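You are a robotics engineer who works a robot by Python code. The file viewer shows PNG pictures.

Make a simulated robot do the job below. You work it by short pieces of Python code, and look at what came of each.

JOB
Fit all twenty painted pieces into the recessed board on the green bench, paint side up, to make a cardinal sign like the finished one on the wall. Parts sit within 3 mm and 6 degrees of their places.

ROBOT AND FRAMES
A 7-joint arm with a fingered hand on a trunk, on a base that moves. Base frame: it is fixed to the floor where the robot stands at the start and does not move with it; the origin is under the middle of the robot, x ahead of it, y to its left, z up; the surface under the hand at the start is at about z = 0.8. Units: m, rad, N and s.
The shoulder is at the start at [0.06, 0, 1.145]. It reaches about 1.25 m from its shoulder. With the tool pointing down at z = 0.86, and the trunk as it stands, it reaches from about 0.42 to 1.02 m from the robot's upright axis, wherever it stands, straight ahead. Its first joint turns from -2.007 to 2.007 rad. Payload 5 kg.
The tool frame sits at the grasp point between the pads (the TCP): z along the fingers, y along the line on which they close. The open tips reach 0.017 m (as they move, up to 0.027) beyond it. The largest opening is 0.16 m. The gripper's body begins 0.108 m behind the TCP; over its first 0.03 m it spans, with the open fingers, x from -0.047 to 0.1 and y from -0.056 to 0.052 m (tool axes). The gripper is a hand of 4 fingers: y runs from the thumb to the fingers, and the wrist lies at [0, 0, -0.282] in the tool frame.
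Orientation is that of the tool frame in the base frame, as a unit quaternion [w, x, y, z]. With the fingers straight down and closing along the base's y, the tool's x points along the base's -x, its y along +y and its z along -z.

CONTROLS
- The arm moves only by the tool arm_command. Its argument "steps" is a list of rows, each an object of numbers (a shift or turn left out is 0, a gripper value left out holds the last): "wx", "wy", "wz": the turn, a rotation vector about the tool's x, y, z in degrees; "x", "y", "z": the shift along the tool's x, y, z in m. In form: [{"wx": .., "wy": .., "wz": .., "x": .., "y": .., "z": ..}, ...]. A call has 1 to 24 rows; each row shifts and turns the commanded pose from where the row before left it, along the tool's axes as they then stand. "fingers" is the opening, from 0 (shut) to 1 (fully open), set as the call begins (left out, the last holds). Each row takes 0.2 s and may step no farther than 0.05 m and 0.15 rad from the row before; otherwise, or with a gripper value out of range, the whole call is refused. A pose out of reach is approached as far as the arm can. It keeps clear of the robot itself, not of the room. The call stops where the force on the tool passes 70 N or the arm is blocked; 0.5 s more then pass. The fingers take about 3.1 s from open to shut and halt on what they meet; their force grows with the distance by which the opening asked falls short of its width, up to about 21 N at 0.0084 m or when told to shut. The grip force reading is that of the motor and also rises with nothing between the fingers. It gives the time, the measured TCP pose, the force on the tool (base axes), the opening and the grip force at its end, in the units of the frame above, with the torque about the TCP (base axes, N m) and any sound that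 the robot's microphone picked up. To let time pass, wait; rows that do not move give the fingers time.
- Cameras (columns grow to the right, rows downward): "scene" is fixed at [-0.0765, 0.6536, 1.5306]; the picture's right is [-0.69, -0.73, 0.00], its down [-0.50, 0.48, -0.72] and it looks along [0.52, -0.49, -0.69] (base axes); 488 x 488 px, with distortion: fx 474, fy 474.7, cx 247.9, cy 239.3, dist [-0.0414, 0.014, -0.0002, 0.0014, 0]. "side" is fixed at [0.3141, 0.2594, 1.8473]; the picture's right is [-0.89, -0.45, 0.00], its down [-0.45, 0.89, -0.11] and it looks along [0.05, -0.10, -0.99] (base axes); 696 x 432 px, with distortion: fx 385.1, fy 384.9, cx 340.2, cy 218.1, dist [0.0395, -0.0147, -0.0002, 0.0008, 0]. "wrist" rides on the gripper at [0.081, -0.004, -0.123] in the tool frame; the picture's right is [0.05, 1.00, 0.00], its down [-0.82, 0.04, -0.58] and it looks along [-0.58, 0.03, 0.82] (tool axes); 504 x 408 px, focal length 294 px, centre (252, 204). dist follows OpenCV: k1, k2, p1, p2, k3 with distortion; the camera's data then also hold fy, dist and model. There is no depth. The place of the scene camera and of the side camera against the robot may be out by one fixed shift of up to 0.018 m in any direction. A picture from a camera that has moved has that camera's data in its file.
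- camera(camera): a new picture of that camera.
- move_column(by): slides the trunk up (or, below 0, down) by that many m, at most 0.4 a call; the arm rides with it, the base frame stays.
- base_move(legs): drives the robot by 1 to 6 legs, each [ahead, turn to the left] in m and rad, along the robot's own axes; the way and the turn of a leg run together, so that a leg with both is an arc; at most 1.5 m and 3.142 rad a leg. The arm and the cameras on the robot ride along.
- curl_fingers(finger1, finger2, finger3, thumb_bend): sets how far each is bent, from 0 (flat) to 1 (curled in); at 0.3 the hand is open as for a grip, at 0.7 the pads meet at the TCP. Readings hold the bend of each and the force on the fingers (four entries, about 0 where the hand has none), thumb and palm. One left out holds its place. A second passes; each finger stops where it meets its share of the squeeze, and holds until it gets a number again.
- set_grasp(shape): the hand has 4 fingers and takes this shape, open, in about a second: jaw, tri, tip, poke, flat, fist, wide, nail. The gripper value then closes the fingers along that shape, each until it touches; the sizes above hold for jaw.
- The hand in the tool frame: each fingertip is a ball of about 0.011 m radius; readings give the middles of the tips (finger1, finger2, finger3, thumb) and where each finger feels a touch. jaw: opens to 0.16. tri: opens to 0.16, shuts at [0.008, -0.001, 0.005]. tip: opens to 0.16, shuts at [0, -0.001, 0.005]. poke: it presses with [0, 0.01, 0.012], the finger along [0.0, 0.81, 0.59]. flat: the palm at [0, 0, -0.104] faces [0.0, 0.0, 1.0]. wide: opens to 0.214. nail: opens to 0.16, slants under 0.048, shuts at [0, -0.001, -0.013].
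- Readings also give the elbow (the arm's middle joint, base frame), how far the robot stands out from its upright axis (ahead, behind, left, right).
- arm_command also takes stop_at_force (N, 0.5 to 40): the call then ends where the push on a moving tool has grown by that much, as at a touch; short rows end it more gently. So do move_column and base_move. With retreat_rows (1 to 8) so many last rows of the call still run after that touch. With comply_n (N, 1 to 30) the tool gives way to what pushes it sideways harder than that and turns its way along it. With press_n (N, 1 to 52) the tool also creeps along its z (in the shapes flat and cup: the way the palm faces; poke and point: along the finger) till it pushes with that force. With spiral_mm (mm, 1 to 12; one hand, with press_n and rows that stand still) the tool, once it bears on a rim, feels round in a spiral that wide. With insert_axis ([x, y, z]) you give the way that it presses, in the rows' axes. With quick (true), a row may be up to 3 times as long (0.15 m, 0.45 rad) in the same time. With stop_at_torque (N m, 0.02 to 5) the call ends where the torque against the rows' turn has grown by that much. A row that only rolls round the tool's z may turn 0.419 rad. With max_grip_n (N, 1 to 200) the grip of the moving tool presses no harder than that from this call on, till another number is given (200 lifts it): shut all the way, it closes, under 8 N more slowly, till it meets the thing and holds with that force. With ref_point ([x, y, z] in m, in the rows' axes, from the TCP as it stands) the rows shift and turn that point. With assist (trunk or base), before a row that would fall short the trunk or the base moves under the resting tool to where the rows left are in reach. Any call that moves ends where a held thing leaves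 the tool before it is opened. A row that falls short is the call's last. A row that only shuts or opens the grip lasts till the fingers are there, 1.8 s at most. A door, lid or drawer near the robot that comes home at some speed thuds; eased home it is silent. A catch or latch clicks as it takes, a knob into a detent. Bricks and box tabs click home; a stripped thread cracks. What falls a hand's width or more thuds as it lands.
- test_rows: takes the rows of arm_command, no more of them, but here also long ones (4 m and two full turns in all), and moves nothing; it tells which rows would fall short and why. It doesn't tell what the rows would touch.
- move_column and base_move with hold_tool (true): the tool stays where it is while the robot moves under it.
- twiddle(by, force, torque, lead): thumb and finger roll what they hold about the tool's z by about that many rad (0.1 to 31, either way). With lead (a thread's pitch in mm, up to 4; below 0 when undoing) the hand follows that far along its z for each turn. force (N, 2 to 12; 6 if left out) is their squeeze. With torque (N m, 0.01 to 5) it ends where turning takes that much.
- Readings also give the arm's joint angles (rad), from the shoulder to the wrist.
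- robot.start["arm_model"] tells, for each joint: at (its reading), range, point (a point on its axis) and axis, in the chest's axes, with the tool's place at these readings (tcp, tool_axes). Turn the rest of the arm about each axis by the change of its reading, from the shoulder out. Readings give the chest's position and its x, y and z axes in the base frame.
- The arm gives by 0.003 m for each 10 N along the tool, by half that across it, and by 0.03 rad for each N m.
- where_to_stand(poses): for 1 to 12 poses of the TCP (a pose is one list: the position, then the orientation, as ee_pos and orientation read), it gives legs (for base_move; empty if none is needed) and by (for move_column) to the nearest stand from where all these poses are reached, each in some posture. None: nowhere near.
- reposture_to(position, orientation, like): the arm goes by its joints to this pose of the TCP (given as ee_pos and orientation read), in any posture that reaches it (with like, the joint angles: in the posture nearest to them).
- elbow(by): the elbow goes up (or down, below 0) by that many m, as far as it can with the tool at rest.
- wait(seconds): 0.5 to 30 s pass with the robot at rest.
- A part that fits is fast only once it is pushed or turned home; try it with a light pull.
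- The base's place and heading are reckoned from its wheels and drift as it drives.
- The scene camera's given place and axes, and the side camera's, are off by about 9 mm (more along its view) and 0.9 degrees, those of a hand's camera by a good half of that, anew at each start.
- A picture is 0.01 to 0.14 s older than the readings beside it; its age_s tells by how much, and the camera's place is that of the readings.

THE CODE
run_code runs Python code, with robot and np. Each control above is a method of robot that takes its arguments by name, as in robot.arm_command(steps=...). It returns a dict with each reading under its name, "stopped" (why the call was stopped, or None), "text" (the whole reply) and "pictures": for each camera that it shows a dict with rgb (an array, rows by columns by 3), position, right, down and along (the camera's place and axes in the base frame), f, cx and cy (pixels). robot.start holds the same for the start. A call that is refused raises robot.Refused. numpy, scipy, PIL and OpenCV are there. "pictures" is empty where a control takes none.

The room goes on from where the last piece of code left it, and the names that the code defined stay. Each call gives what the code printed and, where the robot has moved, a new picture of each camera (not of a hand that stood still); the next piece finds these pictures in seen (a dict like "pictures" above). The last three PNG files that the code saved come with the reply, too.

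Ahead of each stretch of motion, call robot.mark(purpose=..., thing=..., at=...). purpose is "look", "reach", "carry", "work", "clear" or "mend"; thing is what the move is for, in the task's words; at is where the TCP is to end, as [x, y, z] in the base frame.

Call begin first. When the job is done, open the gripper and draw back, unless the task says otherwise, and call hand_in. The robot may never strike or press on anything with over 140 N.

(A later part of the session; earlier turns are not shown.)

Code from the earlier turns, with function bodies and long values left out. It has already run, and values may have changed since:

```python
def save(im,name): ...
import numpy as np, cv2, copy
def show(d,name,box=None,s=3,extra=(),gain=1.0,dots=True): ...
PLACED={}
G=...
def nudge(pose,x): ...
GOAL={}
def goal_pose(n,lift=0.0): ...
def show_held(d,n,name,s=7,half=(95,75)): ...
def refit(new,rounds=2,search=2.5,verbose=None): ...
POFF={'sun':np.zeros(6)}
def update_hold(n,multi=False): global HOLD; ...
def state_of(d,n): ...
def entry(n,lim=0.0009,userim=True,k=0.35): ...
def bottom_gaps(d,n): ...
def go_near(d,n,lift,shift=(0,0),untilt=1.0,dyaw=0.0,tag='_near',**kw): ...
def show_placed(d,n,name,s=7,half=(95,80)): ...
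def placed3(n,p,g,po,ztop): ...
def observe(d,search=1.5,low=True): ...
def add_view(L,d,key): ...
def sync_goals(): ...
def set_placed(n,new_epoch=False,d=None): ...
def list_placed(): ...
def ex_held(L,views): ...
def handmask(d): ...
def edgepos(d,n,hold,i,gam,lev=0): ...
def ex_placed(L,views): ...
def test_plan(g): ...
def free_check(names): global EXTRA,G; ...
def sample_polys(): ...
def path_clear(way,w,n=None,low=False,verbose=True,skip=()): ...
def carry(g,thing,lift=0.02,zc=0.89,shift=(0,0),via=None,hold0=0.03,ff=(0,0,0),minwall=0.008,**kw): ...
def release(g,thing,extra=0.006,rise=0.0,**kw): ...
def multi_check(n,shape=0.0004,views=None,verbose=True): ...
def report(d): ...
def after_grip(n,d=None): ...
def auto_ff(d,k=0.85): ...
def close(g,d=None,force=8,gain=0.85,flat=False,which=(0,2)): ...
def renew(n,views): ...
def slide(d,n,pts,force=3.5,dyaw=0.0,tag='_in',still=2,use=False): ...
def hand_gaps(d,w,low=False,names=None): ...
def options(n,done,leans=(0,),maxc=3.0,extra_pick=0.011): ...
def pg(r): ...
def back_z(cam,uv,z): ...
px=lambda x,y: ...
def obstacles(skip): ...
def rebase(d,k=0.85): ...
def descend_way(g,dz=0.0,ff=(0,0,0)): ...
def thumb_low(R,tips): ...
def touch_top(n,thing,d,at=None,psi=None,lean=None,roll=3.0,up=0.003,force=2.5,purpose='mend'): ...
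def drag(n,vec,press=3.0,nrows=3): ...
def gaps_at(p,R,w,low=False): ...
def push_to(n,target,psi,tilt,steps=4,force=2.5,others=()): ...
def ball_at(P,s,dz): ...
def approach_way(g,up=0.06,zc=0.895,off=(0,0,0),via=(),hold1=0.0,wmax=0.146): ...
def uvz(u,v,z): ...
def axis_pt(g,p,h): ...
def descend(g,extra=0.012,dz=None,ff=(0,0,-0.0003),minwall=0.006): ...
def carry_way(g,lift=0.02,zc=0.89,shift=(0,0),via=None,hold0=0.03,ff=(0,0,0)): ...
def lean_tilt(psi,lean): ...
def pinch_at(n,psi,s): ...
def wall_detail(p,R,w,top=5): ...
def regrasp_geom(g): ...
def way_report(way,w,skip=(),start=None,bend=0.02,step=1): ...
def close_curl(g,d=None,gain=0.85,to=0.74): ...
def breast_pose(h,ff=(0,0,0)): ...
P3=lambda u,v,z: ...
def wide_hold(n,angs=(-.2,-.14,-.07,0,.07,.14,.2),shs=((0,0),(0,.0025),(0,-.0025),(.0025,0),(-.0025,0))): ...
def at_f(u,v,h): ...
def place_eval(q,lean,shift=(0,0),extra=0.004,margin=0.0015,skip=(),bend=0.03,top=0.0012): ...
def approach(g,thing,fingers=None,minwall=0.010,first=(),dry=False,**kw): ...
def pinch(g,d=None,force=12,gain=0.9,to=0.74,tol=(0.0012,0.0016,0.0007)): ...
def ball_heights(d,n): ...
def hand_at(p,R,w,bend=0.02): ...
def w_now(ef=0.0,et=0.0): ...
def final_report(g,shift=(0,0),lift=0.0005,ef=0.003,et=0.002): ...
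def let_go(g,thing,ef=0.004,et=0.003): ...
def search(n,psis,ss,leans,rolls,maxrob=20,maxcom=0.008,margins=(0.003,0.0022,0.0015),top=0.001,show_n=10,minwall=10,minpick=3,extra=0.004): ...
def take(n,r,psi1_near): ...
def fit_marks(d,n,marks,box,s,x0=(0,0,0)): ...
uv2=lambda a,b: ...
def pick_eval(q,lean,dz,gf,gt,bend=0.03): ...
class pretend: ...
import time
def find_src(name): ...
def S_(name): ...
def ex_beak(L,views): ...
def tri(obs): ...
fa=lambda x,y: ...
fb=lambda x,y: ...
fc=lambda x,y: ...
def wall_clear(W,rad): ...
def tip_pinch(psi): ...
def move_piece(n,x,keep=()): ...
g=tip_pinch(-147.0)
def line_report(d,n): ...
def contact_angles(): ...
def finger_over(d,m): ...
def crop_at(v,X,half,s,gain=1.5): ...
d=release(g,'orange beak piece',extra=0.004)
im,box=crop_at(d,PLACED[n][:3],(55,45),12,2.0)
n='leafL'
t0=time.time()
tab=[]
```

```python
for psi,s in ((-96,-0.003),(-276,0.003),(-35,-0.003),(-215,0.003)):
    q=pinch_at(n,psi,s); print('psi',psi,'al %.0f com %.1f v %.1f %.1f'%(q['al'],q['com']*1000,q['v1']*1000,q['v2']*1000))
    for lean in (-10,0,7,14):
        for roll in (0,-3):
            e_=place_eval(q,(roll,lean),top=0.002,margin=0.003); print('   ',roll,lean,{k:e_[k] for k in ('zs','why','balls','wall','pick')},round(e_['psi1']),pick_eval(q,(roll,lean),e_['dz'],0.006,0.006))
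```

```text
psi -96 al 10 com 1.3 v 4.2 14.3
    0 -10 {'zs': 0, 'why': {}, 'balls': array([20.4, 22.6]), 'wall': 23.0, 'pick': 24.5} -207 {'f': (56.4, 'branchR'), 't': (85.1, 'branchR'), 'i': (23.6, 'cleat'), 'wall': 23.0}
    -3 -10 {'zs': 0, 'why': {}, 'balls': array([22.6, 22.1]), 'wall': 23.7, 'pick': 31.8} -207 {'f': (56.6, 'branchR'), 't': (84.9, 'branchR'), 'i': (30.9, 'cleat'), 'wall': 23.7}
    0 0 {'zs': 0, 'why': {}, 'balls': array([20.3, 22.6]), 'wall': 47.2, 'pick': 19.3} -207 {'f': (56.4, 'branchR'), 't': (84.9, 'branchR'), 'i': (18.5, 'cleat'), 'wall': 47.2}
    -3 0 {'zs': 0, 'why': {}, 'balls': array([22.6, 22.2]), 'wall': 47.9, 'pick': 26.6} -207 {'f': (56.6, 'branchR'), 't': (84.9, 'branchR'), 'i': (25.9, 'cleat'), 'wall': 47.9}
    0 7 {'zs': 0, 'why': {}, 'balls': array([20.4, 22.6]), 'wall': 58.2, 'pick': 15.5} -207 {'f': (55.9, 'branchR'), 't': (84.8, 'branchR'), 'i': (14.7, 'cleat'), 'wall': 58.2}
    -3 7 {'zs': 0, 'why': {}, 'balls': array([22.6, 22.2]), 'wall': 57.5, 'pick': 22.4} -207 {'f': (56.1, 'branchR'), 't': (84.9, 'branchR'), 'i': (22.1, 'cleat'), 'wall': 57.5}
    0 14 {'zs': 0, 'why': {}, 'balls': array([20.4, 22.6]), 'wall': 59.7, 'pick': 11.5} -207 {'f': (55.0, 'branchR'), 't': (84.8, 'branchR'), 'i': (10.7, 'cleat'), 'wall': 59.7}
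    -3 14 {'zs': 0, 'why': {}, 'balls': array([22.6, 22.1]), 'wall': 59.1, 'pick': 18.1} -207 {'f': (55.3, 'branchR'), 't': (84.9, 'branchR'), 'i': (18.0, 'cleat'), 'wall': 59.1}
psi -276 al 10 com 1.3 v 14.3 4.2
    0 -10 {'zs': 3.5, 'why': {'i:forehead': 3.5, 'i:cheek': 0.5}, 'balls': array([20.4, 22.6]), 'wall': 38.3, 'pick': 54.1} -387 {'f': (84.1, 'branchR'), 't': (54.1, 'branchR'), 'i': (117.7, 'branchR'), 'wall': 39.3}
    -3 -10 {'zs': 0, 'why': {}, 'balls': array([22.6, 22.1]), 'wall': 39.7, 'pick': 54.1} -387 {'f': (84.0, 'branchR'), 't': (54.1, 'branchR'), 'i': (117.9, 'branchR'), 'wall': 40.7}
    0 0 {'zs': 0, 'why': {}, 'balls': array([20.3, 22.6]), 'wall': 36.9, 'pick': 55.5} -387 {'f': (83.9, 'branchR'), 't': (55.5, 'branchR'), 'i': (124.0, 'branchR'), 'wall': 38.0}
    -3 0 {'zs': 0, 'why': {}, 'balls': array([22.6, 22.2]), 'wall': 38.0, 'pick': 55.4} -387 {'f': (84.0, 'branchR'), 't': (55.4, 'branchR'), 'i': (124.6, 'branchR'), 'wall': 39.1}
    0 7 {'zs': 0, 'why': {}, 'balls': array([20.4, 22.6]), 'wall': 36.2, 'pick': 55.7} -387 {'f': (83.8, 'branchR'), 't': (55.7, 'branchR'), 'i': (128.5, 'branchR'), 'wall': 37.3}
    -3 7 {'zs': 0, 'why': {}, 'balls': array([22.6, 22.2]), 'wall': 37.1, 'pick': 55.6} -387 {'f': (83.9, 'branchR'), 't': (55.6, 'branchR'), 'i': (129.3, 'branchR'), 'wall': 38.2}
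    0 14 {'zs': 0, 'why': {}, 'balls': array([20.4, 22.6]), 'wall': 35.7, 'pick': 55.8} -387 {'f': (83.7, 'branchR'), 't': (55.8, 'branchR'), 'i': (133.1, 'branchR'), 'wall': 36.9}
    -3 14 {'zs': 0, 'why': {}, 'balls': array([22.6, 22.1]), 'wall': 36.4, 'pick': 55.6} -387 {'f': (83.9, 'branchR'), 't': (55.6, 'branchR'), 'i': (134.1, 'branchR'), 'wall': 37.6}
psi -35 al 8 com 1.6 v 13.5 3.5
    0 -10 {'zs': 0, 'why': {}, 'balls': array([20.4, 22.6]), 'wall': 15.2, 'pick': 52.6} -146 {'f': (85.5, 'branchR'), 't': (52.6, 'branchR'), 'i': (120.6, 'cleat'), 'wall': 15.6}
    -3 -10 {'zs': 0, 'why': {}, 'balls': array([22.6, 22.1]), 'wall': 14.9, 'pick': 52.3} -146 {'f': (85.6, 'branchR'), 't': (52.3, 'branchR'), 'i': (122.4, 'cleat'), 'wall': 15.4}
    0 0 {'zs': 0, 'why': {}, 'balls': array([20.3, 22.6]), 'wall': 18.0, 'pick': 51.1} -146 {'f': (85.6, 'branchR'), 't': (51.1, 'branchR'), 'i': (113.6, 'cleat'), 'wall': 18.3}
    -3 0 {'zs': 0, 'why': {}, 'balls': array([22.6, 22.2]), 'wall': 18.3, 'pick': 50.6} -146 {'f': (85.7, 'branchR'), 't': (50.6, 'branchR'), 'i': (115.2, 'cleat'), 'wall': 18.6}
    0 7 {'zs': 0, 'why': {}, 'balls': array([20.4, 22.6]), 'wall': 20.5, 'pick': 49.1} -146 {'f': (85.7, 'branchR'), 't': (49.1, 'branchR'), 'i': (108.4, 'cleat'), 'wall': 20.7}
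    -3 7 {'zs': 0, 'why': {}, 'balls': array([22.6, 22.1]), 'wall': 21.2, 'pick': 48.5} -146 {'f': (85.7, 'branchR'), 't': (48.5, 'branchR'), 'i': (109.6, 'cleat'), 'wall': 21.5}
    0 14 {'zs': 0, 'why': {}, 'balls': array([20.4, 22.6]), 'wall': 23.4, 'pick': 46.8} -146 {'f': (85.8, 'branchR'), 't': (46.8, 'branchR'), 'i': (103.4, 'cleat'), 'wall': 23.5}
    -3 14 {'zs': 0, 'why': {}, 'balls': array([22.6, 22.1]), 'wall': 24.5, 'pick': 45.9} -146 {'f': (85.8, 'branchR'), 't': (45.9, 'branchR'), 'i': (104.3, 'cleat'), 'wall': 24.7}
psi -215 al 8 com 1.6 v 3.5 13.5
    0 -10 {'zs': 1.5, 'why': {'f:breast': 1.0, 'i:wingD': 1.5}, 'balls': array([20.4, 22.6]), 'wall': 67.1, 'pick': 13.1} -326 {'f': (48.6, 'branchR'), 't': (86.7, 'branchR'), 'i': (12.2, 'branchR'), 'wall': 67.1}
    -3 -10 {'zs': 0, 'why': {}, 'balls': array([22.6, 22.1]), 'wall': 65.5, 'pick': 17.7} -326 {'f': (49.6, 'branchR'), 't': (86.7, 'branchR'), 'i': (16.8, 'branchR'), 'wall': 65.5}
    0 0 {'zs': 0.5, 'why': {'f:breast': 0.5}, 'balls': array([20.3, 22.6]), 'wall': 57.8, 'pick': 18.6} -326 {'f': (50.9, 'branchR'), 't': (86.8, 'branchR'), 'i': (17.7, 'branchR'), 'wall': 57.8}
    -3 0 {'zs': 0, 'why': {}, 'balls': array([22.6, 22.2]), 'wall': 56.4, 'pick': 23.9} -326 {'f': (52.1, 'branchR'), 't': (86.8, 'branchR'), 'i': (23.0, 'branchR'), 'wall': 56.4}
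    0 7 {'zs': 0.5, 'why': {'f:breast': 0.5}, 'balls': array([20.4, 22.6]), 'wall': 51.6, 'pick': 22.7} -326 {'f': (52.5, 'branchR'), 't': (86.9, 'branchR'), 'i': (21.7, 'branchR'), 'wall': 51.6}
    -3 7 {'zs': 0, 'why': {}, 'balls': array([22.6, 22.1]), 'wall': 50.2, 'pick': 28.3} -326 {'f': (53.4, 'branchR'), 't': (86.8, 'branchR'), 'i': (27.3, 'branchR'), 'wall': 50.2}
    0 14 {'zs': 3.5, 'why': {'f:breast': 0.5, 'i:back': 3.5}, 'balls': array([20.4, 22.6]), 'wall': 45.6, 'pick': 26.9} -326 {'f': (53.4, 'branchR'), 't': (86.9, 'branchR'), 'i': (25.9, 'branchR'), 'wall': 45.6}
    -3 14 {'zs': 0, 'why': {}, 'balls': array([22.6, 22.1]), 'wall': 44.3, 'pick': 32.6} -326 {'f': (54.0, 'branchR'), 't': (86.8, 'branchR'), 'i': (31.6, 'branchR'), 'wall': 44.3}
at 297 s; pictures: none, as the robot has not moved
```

```python
g=pinch_at(n,-96.0,-0.0032); e_=place_eval(g,(-2,0),top=0.0014,margin=0.003); g.update(lean=(-2,0),dz=e_['dz'],psi1=e_['psi1']); regrasp_geom(g); print(g,e_); test_plan(g)
rebase(d)
way=approach(g,'green leaf (upper)',fingers=(g['w']+0.012)/0.16,first=[(0,0,0.006)],zc=0.89,up=0.055,dry=True)
```

```text
pinch: w 30.7 angle 10 com 1.5
{'n': 'leafL', 'psi0': -96.0, 's': -0.0032, 'w': 0.030744955643856365, 'mid': array([ 0.0069, -0.0026]), 'al': 10.16109183850015, 'rob': 10.167064073569437, 'com': 0.0014586943919156507, 'v1': 0.004355091331473996, 'v2': 0.01407358606378854, 'lean': (-2, 0), 'dz': np.float64(0.002390414093581407), 'psi1': np.float64(-206.55064639860015)} {'zs': 0, 'why': {}, 'dz': np.float64(0.002390414093581407), 'pick': 25.1, 'wall': 48.5, 'balls': array([22.8, 23.2]), 'psi1': np.float64(-206.55064639860015)}
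every row is in reach
   path of 31 rows, opening 43: fingers-wall 78 (row 31), body-wall 98 (row 31), things 17.7 (mask, row 2)
   1 [0.1763 0.5452 0.8583] -326 {'wall': (164.8, ''), 'finger': (3.9, 'mask'), 'thumb': (8.1, 'beak'), 'idle': (35.4, 'back')}
   2 [0.1731 0.5452 0.877 ] -326 {'wall': (164.8, ''), 'finger': (13.0, 'mask'), 'thumb': (14.6, 'beak'), 'idle': (44.3, 'back')}
   3 [0.1558 0.5451 0.8893] -323 {'wall': (164.9, ''), 'finger': (30.1, 'mask'), 'thumb': (28.2, 'beak'), 'idle': (58.2, 'sun')}
   4 [0.1426 0.5451 0.8904] -314 {'wall': (165.2, ''), 'finger': (40.6, 'cheek'), 'thumb': (37.0, 'beak'), 'idle': (63.8, 'sun')}
   5 [0.1293 0.545  0.8905] -306 {'wall': (165.8, ''), 'finger': (41.4, 'cheek'), 'thumb': (37.9, 'mask'), 'idle': (64.5, 'sun')}
   6 [0.116  0.545  0.8906] -298 {'wall': (166.4, ''), 'finger': (41.4, 'cheek'), 'thumb': (37.9, 'mask'), 'idle': (64.7, 'sun')}
   7 [0.1027 0.545  0.8908] -289 {'wall': (166.0, ''), 'finger': (42.1, 'cheek'), 'thumb': (38.0, 'forehead'), 'idle': (66.7, 'wingM')}
   8 [0.0894 0.5449 0.8909] -281 {'wall': (164.7, ''), 'finger': (42.1, 'back'), 'thumb': (38.2, 'forehead'), 'idle': (66.7, 'wingM')}
   9 [0.0761 0.5449 0.8911] -273 {'wall': (162.0, ''), 'finger': (42.3, 'back'), 'thumb': (38.8, 'forehead'), 'idle': (67.5, 'wingM')}
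   10 [0.0629 0.5448 0.8912] -264 {'wall': (155.8, ''), 'finger': (43.0, 'back'), 'thumb': (39.2, 'crest'), 'idle': (66.5, 'wingR')}
   11 [0.0496 0.5448 0.8913] -256 {'wall': (150.9, ''), 'finger': (44.2, 'back'), 'thumb': (43.4, 'crest'), 'idle': (65.3, 'wingR')}
   12 [0.0363 0.5448 0.8915] -248 {'wall': (147.3, ''), 'finger': (46.1, 'back'), 'thumb': (42.3, 'sun'), 'idle': (64.3, 'wingR')}
   13 [0.023  0.5447 0.8916] -239 {'wall': (145.2, ''), 'finger': (46.9, 'sun'), 'thumb': (39.0, 'sun'), 'idle': (63.3, 'wingR')}
   14 [0.0097 0.5447 0.8918] -231 {'wall': (144.6, ''), 'finger': (46.6, 'sun'), 'thumb': (39.1, 'sun'), 'idle': (62.4, 'wingR')}
   15 [-0.0036  0.5446  0.8919] -223 {'wall': (144.6, ''), 'finger': (46.6, 'sun'), 'thumb': (39.4, 'sun'), 'idle': (61.7, 'wingR')}
   16 [-0.0169  0.5446  0.892 ] -215 {'wall': (145.8, ''), 'finger': (46.2, 'sun'), 'thumb': (39.7, 'sun'), 'idle': (61.3, 'wingR')}
   17 [-0.0302  0.5445  0.8922] -206 {'wall': (148.5, ''), 'finger': (46.0, 'sun'), 'thumb': (40.7, 'sun'), 'idle': (61.2, 'wingR')}
   18 [-0.0435  0.5445  0.8923] -198 {'wall': (152.6, ''), 'finger': (46.2, 'sun'), 'thumb': (46.4, 'sun'), 'idle': (60.7, 'wingM')}
   19 [-0.0568  0.5445  0.8925] -190 {'wall': (149.3, ''), 'finger': (47.8, 'sun'), 'thumb': (56.2, 'sun'), 'idle': (60.8, 'wingM')}
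   20 [-0.07    0.5444  0.8926] -181 {'wall': (141.3, ''), 'finger': (50.6, 'sun'), 'thumb': (60.5, 'board'), 'idle': (61.1, 'wingM')}
   21 [-0.0833  0.5444  0.8927] -173 {'wall': (134.8, ''), 'finger': (53.9, 'sun'), 'thumb': (63.7, 'branchR'), 'idle': (61.6, 'wingM')}
   22 [-0.0966  0.5443  0.8929] -165 {'wall': (129.7, ''), 'finger': (57.6, 'sun'), 'thumb': (63.6, 'branchR'), 'idle': (62.7, 'wingM')}
   23 [-0.1099  0.5443  0.893 ] -156 {'wall': (126.4, ''), 'finger': (58.2, 'board'), 'thumb': (61.7, 'leafL'), 'idle': (59.9, 'sun')}
   24 [-0.1232  0.5443  0.8932] -148 {'wall': (124.8, ''), 'finger': (57.8, 'branchR'), 'thumb': (55.3, 'leafL'), 'idle': (59.8, 'sun')}
   25 [-0.1365  0.5442  0.8933] -140 {'wall': (119.6, ''), 'finger': (57.2, 'branchR'), 'thumb': (52.0, 'leafL'), 'idle': (60.6, 'sun')}
   26 [-0.1498  0.5442  0.8934] -131 {'wall': (111.2, ''), 'finger': (57.6, 'branchR'), 'thumb': (51.4, 'leafL'), 'idle': (61.5, 'sun')}
   27 [-0.1631  0.5441  0.8936] -123 {'wall': (103.8, ''), 'finger': (60.3, 'branchR'), 'thumb': (51.4, 'leafL'), 'idle': (63.0, 'sun')}
   28 [-0.1764  0.5441  0.8937] -115 {'wall': (96.2, ''), 'finger': (60.4, 'leafL'), 'thumb': (51.3, 'leafL'), 'idle': (64.2, 'sun')}
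   29 [-0.1896  0.544   0.8927] -106 {'wall': (88.2, ''), 'finger': (55.3, 'leafL'), 'thumb': (51.0, 'leafL'), 'idle': (70.4, 'sun')}
   30 [-0.1996  0.544   0.8893] -100 {'wall': (81.3, ''), 'finger': (49.6, 'leafL'), 'thumb': (49.4, 'leafL'), 'idle': (79.9, 'sun')}
   31 [-0.2019  0.544   0.8841] -96 {'wall': (77.9, ''), 'finger': (44.0, 'leafL'), 'thumb': (45.0, 'leafL'), 'idle': (76.7, 'board')}
at 297 s; pictures: scene, wrist, side
```

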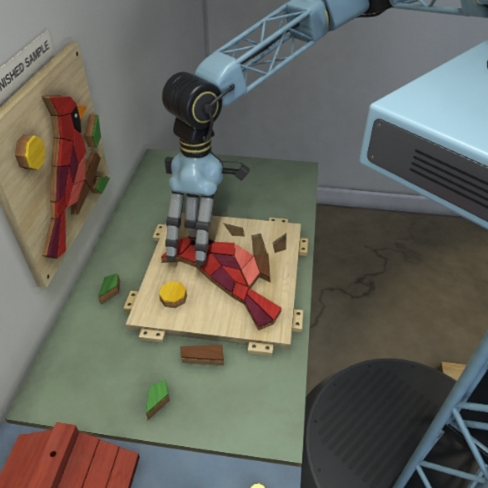

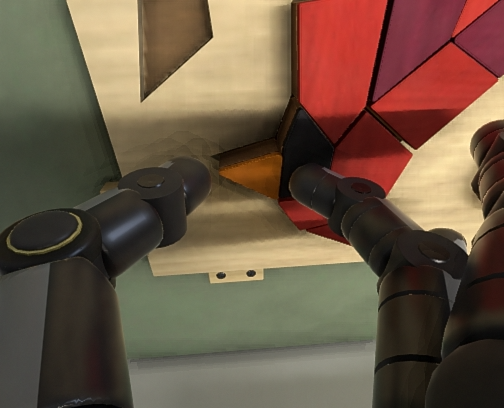

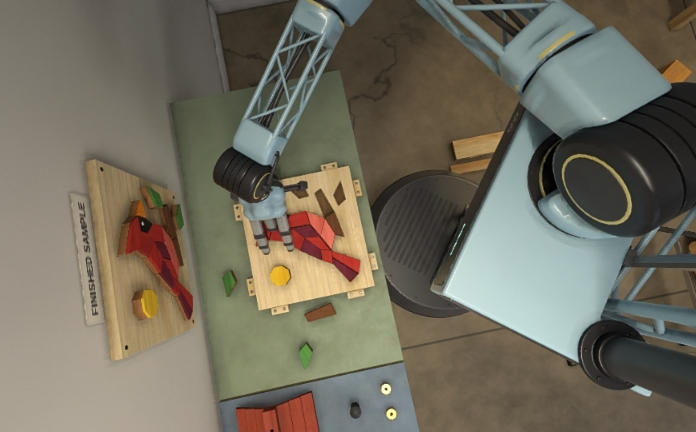

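```python
d=approach(g,'green leaf (upper)',fingers=(g['w']+0.012)/0.16,first=[(0,0,0.006)],zc=0.89,up=0.055); L=refit([d],rounds=2,search=3); show(d,'a.png',s=2)
```

```text
path of 31 rows, opening 43: fingers-wall 78 (row 31), body-wall 98 (row 31), things 17.7 (mask, row 2)
t 304.4 p [0.293, 0.5004, 0.8849] yaw -95.3 err mm [-2.7  1.1  0.8] deg [0.02 0.13 0.73] F [0.3, -0.1, -0.2] w 0.0415 ff [0.1, 0.1, 0.1, 0.0, 0.0, 0.1] tips [-0.0004  0.0322  0.0073] [-0.0001 -0.0341  0.0034] q7 -0.702  
leafL_pre view 109 0.38 dn [ 0.1  0.8  1.3  0.9 -2.4  1.4] | vis-cmd [-2.2 -0.5  1.4] [-0.03  0.    0.5 ]
   elbow [0.183 0.524 1.403] [-0.304, 1.494, 1.028, 2.005, 1.375, -1.077, -0.702]
he [ 0.0005  0.0036  0.0036  0.003   0.0039 -0.0014] [0.0001 0.0001 0.0002 0.0003 0.0004 0.0004]
zt [0.801] zb [0.8173] dep [0.0059] tp [0.0046] bias [0.1519]
leafL_pre [ 0.1  0.7  1.3  0.7 -2.4  1.4] 126 0.31
gaps [0.0007] [0.0001] worst shape [(1.1, 'bird'), (1.3, 'wingR'), (1.4, 'breast'), (1.6, 'cheek')]
at 304 s; pictures: scene, wrist, side, a.png
```

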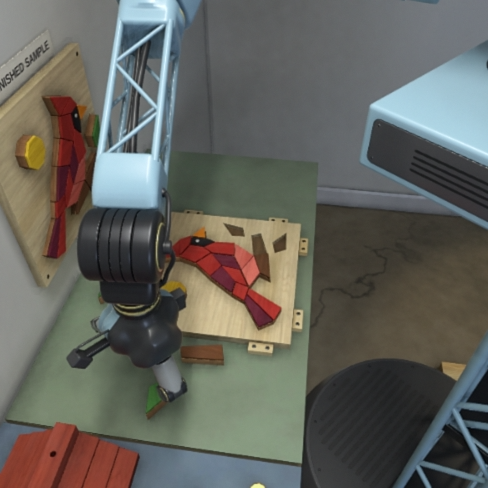

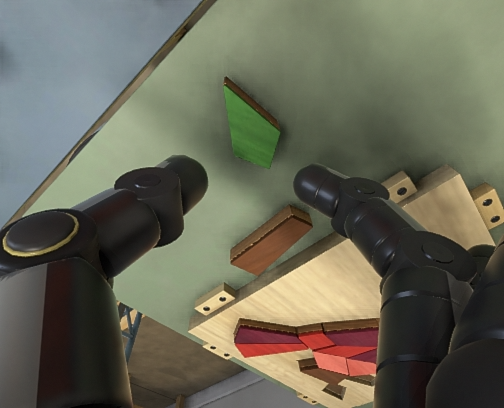

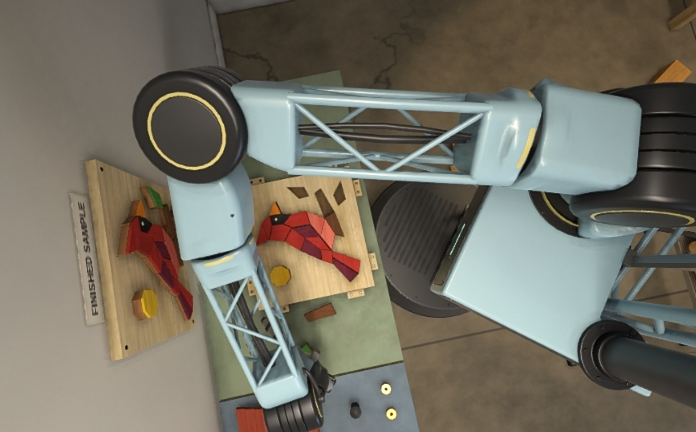

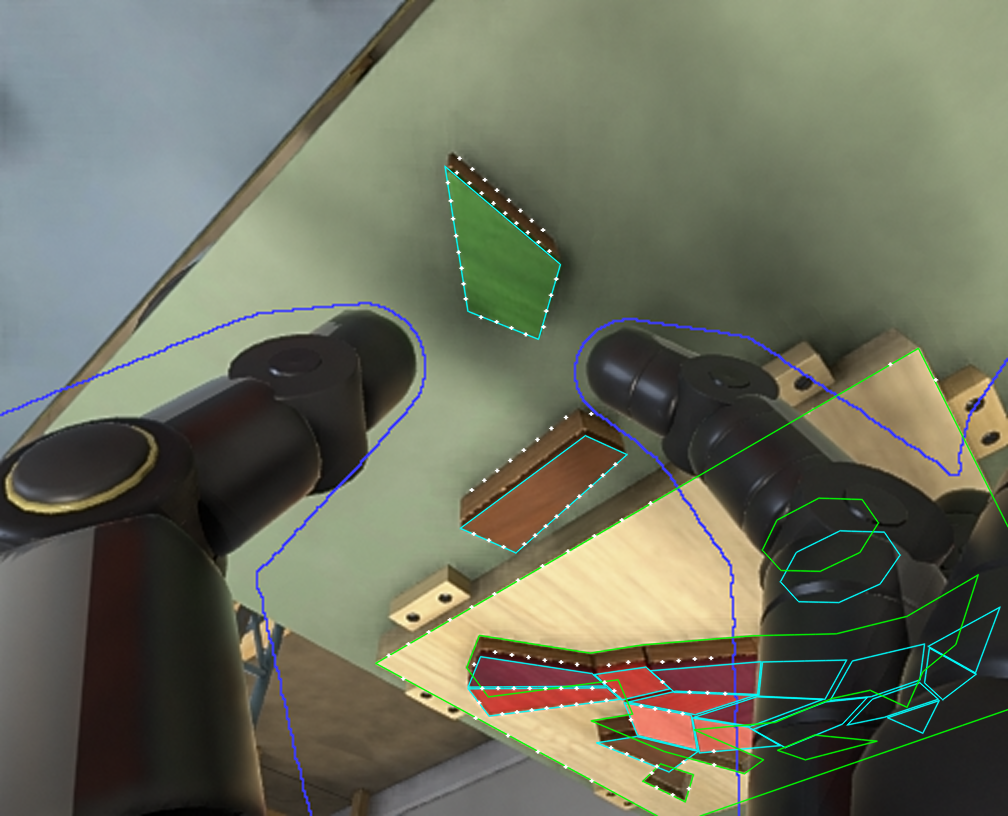

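```python
for ps_ in (-98,-97,-96,-95,-94):
    q=pinch_at(n,ps_,-0.0032); print(ps_,round(q['al'],1),round(q['com']*1000,1),round(q['v1']*1000,1))
rebase(d,0.75); d=descend(g,extra=0.012); L=refit([d],rounds=1); show(d,'a.png',(100,60,420,300),4,gain=1.3); line_report(d,n)
```

```text
-98 13.4 1.4 5.3
-97 11.8 1.4 4.9
-96 10.1 1.5 4.4
-95 10.5 1.5 3.9
-94 12.2 1.5 3.3
pinch: w 30.7 angle 10 com 1.5
   path of 7 rows, opening 43: fingers-wall 56 (row 7), body-wall 48 (row 7), things 4.5 (leafL, row 6)
t 306.2 p [0.2971, 0.5004, 0.8271] yaw -96.0 err mm [-0.5  1.3 -1.7] deg [ 0.33 -0.37  0.01] F [-0.1, -0.6, 0.2] w 0.0415 ff [0.0, 0.1, 0.0, 0.0, 0.0, 0.0] tips [-0.0004  0.0322  0.0073] [-0.0001 -0.0341  0.0034] q7 -0.684  
leafL_low view 86 0.58 dn [ 1.6  1.3 -0.5 -0.1  3.   0. ] | vis-cmd [-0.1 -0.1 -0.6] [ 0.17 -0.37  0.05]
   off the wanted grasp (tool axes) mm [-0.1 -0.1  0.9]
he [ 0.0005  0.0036  0.0036  0.003   0.004  -0.0015] [0.0001 0.0001 0.0002 0.0003 0.0004 0.0004]
zt [0.8009] zb [0.8173] dep [0.0059] tp [0.0046] bias [0.1531]
leafL_low [ 1.4  1.3 -0.6  0.1  3.1  0. ] 108 0.41
gaps [0.0007] [0.0001] worst shape [(1.1, 'bird'), (1.3, 'wingR'), (1.4, 'breast'), (1.6, 'cheek')]
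vertices across the pinch line mm [-11.9 -21.3   6.3  34.1] gaps f,t [5.9 8.7] ball heights [21.3 22.5] of [24.7]
at 306 s; pictures: scene, wrist, side, a.png
```

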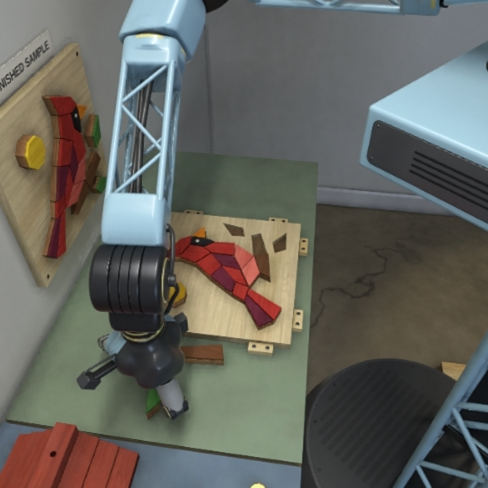

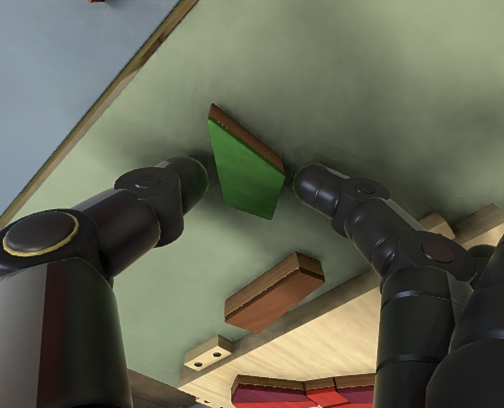

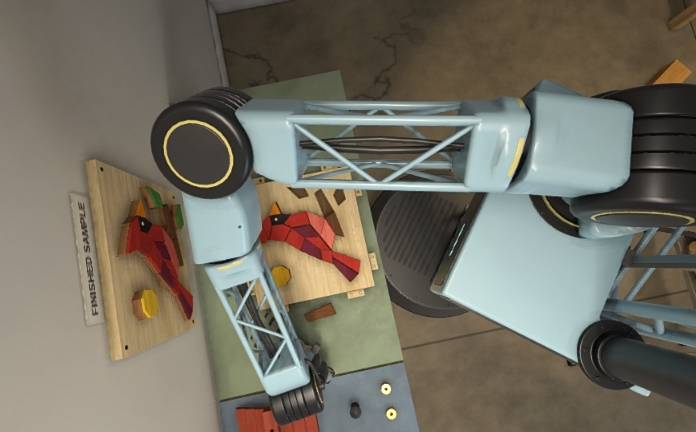

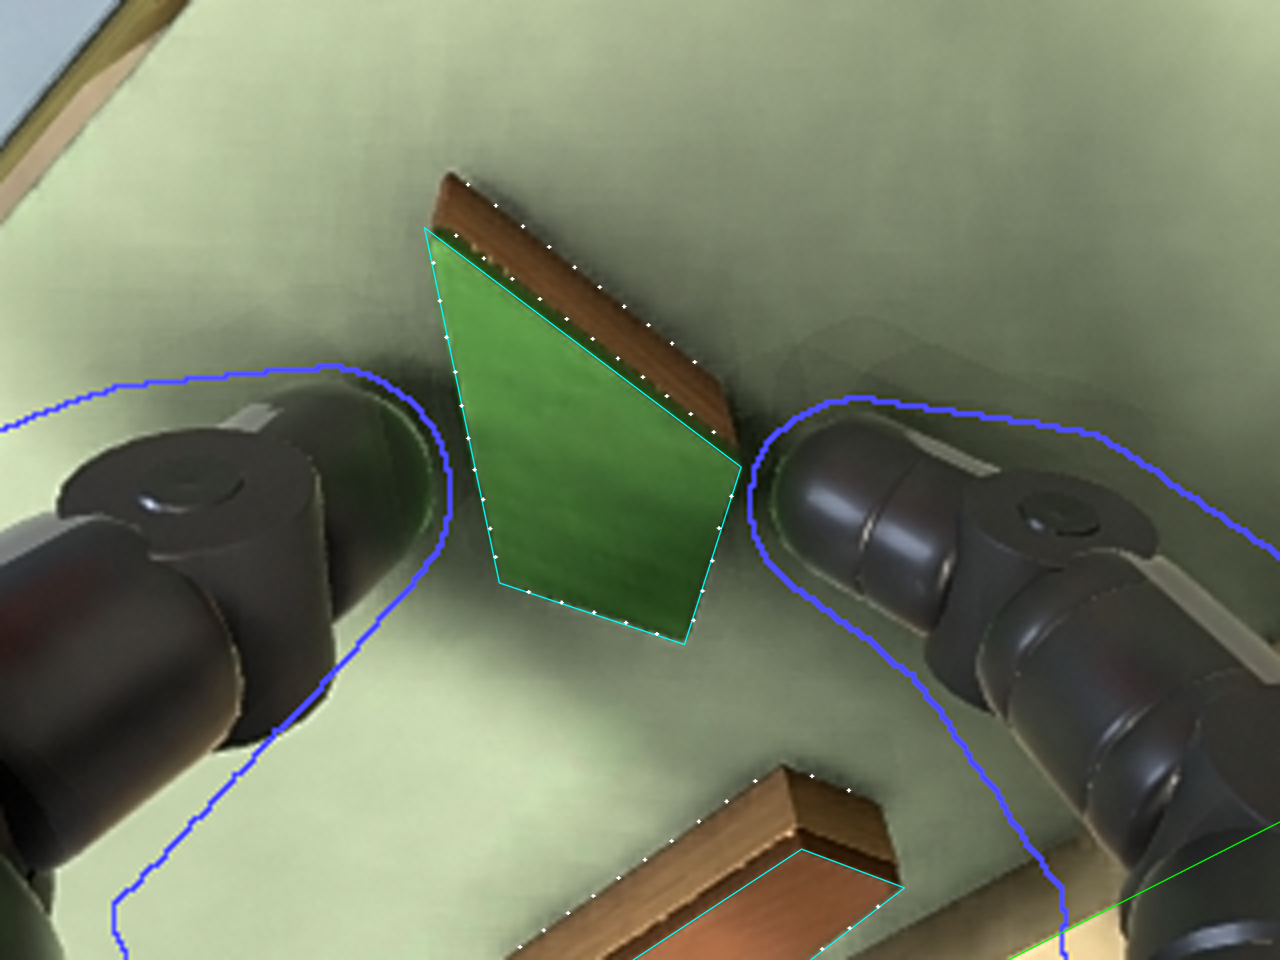

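```python
d=close(g,force=7); contact_angles(); show_held(d,n,'a.png',s=6,half=(110,90)); ball_heights(d,n); sh=entry(n); final_report(g)
```

```text
pinch: w 30.7 angle 10 com 1.5
   correction (tool axes) [ 0.   0.2 -0.9]
t 307.9 p [0.2988, 0.4984, 0.8278] yaw -96.0 err mm [ 1.1 -0.7 -1.8] deg [ 0.33 -0.37  0.01] F [0.2, 0.3, 0.2] w 0.0272 ff [0.0, 5.9, 0.0, 0.0, 5.8, 0.1] tips [0.0003 0.0223 0.0063] [ 0.0003 -0.0259  0.0036] q7 -0.684  
    touch [None, [0.0005, 0.0151, 0.0062], None, [0.002, -0.0158, 0.0044]]
   bend [0.16, 0.64, 0.16, 0.63]
leafL_grip view 56 0.42 dn [ 0.5  0.8  0.3  0.1  1.2 -0.3] | vis-cmd [ 0.5 -0.6 -0.7] [ 0.25 -0.31  0.03]
   hold: n [34] med [0.51] shift [ 0.   0.1 -0.2] turn [ 0.1 -0.4 -0.3] sig [0.2 0.1 0.3] [0.5 0.4 0.2]
   contact angles (finger, thumb) [2.8, 12.4]
   balls over the bottom [22.5, 23.2] of 24.7
   entry shift [0. 0.] {'rim': 0.74} at goal {'rim': 0.74}
   1 [0.205  0.4747 0.8397] -207 {'wall': (220.0, ''), 'finger': (6.2, 'board'), 'thumb': (5.3, 'board'), 'idle': (30.3, 'board')}
at 308 s; pictures: scene, wrist, side, a.png
```

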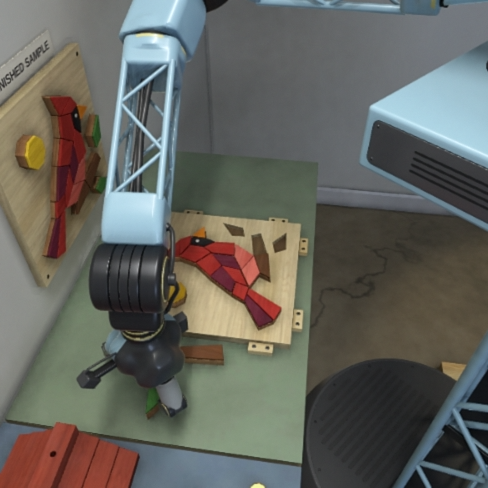

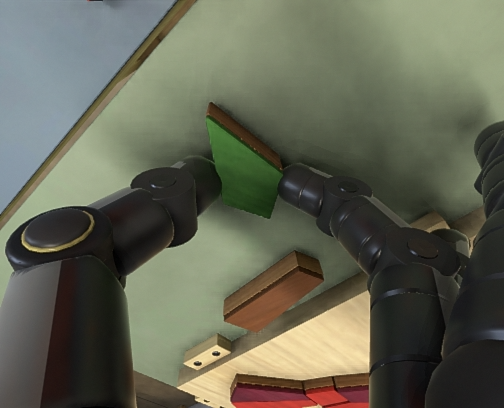

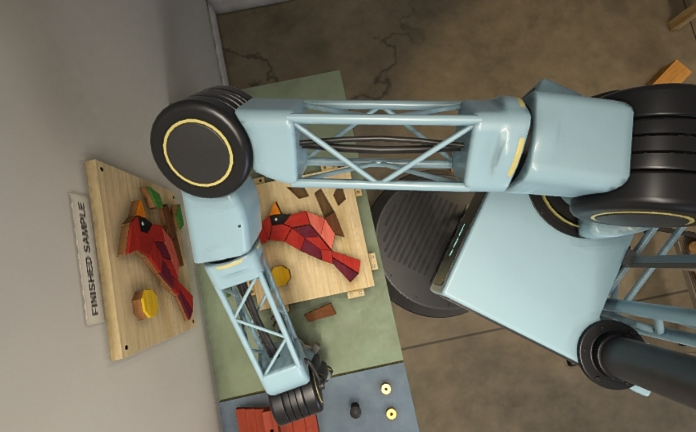

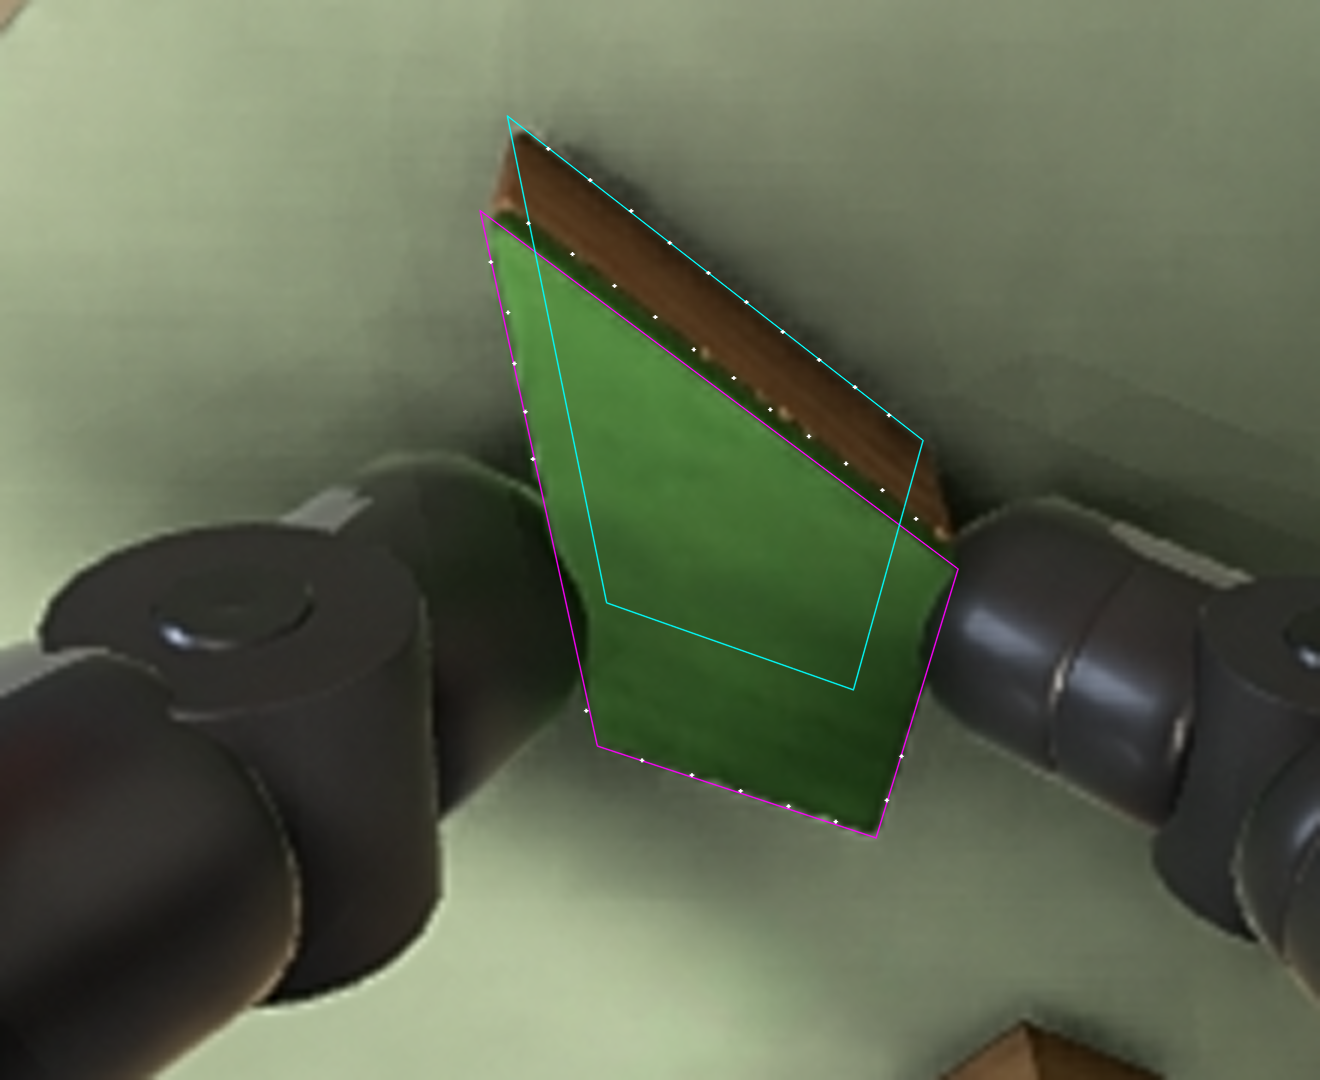

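```python
d=carry(g,'green leaf (upper)',lift=0.011,shift=sh); L=refit([d],rounds=1); update_hold(n); state_of(d,n); bottom_gaps(d,n); show_held(d,n,'a.png',s=6,half=(110,90)); multi_check('beak'); show(d,'b.png',s=2)
```

```text
path of 19 rows, opening 31: fingers-wall 58 (row 1), body-wall 51 (row 1), things 15.8 (board, row 19)
t 312.2 p [0.4986, 0.1377, 0.8481] yaw 153.2 err mm [ 0.6 -1.7 -2.1] deg [ 0.08 -0.04  0.1 ] F [-0.2, -0.2, -0.6] w 0.0272 ff [0.0, 5.9, 0.1, 0.0, 6.0, 0.1] tips [0.0003 0.0223 0.0063] [ 0.0003 -0.0259  0.0036] q7 0.576  
    touch [None, [0.0009, 0.0148, 0.0068], None, [0.0022, -0.0163, 0.0054]]
   bend [0.27, 0.64, 0.27, 0.63]
leafL_hover view 142 0.49 dn [-0.6  0.2 -0.1  0.3 -1.2  1.3] | vis-cmd [ 1.1 -1.2 -1.1] [ 0.12 -0.03  0.02]
   last picture alone: n [24] med [0.44] shift [ 0.25 -0.02 -0.01] turn [-0.1  0.1  0. ]
   hold: n [34, 24] med [0.45, 0.79] shift [0.1 0.1 0. ] turn [-0.  -0.7 -0.4] sig [0.1 0.  0.3] [0.4 0.3 0.1]
   OFF mm [ 1.04 -1.11] yaw 0.09 tilt [0.2 0.4] height 9.7 | view sig [0.12 0.1  0.09]
he [ 0.0005  0.0036  0.0036  0.003   0.004  -0.0015] [0.0001 0.0001 0.0002 0.0003 0.0004 0.0004]
zt [0.801] zb [0.8173] dep [0.0059] tp [0.0046] bias [0.1541]
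leafL_hover [-0.7  0.2 -0.1  0.3 -0.9  1.5] 142 0.41
gaps [0.0007] [0.0001] worst shape [(1.1, 'bird'), (1.3, 'wingR'), (1.4, 'breast'), (1.6, 'cheek')]
   hold: n [34, 24] med [0.45, 0.79] shift [ 0.1  0.1 -0. ] turn [ 0.  -0.7 -0.4] sig [0.1 0.  0.3] [0.4 0.3 0.1]
   OFF mm [ 1.07 -1.09] yaw 0.08 tilt [0.2 0.4] height 9.7 | view sig [0.12 0.1  0.09]
   gaps of the bottom {'rim': -0.73}
beak      views 2 off [1.99 2.6 ] yaw -0.6 tilt [-0.2 -4.5] +- [1.2 3. ] height 0.3+-0.3 corners [ 0.4 -1.5  0.9] med 0.27
at 312 s; pictures: scene, wrist, side, a.png, b.png
```

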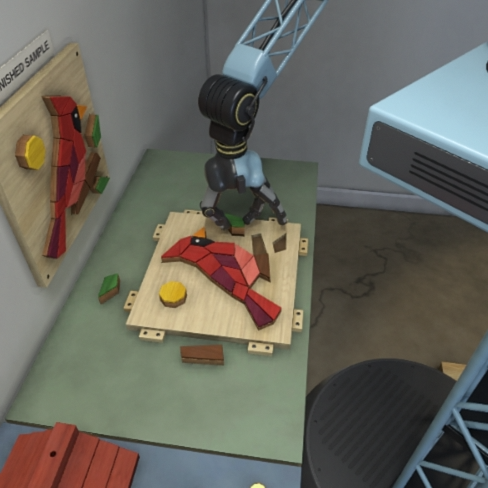

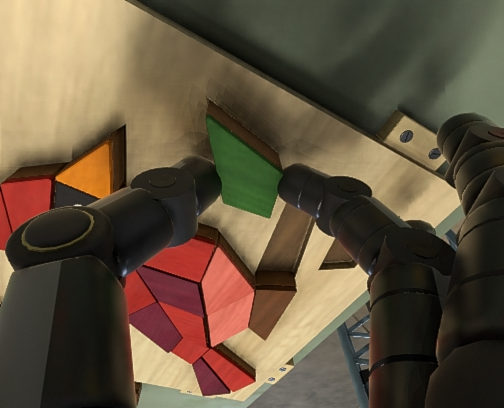

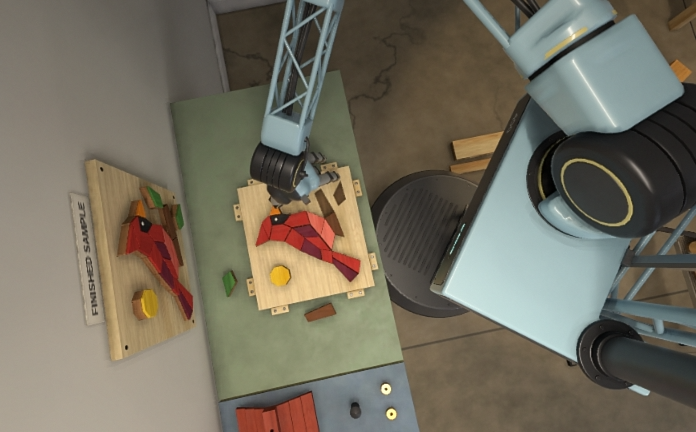

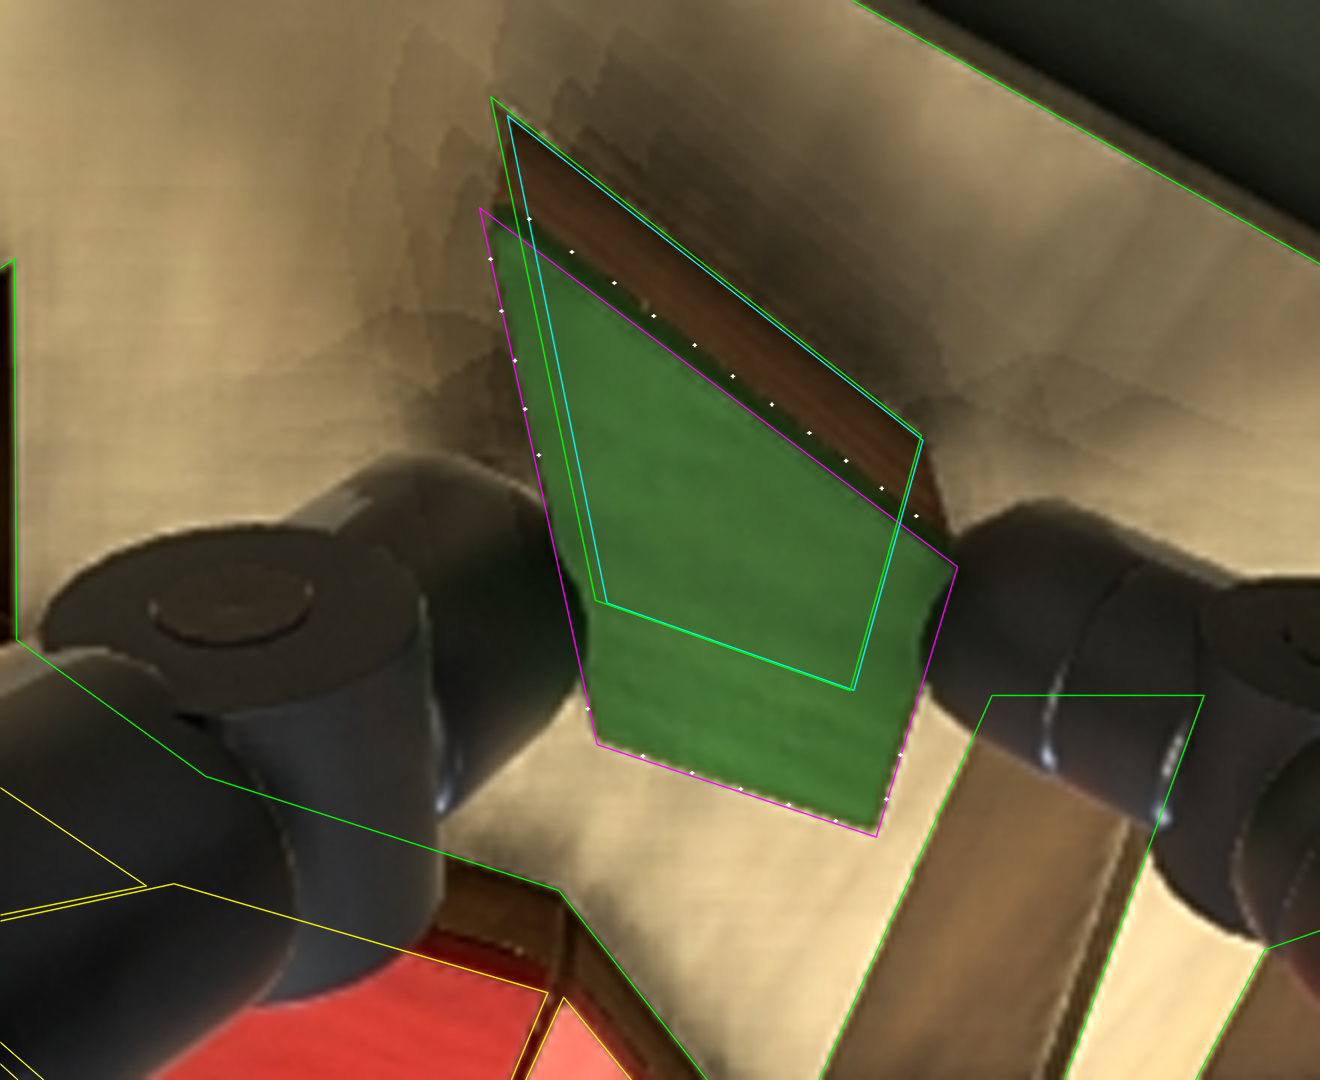

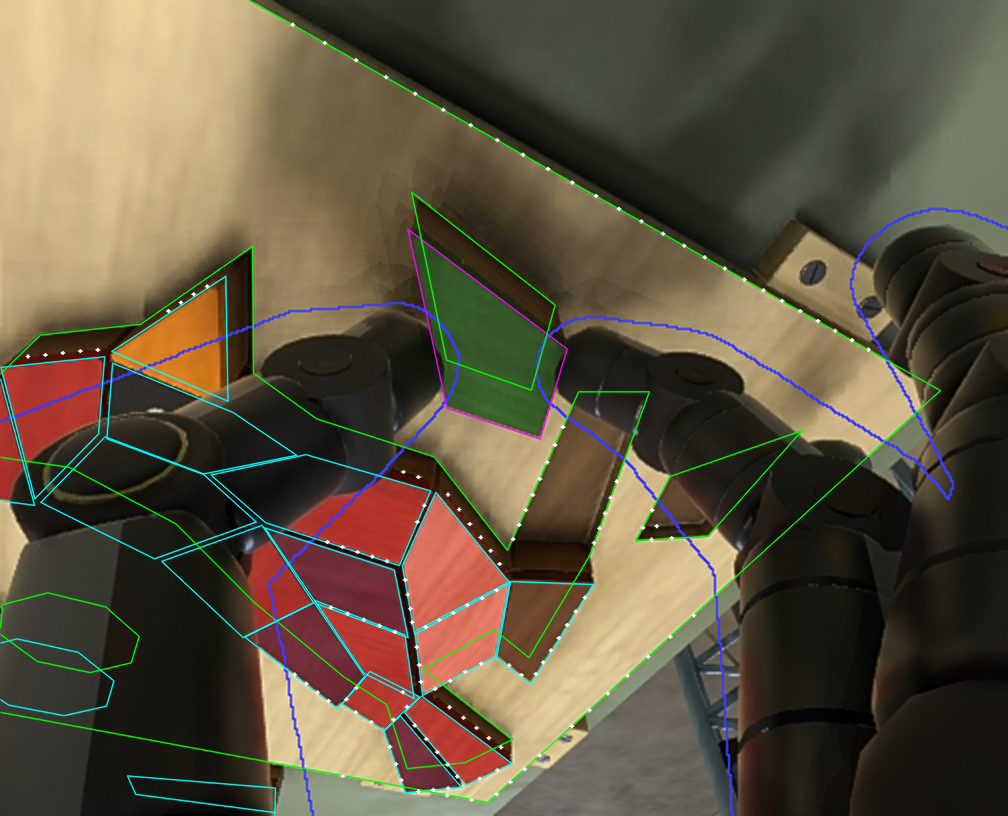

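```python
d=go_near(d,n,0.0078,sh,untilt=0.5,stop_at_force=4); show_held(d,n,'a.png',s=6,half=(110,90))
```

```text
t 313.0 p [0.4973, 0.1409, 0.8452] yaw 153.2 err mm [ 0.5  0.3 -3.1] deg [0.17 0.14 0.18] F [-0.6, 0.3, -0.6] w 0.0272 ff [0.0, 5.9, 0.0, 0.1, 5.9, 0.0] tips [0.0003 0.0223 0.0063] [ 0.0003 -0.0259  0.0036] q7 0.581  
    touch [None, [0.0009, 0.0145, 0.0063], None, [0.0014, -0.0161, 0.0047]]
leafL_near view 143 0.41 dn [-0.6 -1.   0.3  1.8 -1.   0.3] | vis-cmd [ 0.5 -0.6 -1.1] [0.17 0.13 0.13]
   last picture alone: n [34] med [0.31] shift [0.04 0.02 0.08] turn [0.  0.  0.1]
   hold: n [34, 24, 34] med [0.56, 0.54, 0.29] shift [0.1 0.1 0.2] turn [-0.2 -0.8 -0.4] sig [0.1 0.  0.2] [0.4 0.3 0.1]
   OFF mm [-0.84  0.62] yaw 0.13 tilt [-0.   0.5] height 7.6 | view sig [0.11 0.1  0.08]
   gaps of the bottom {'rim': -0.26}
   tips over the board (finger, thumb) [12.7, 11.6]
at 313 s; pictures: scene, wrist, side, a.png
```

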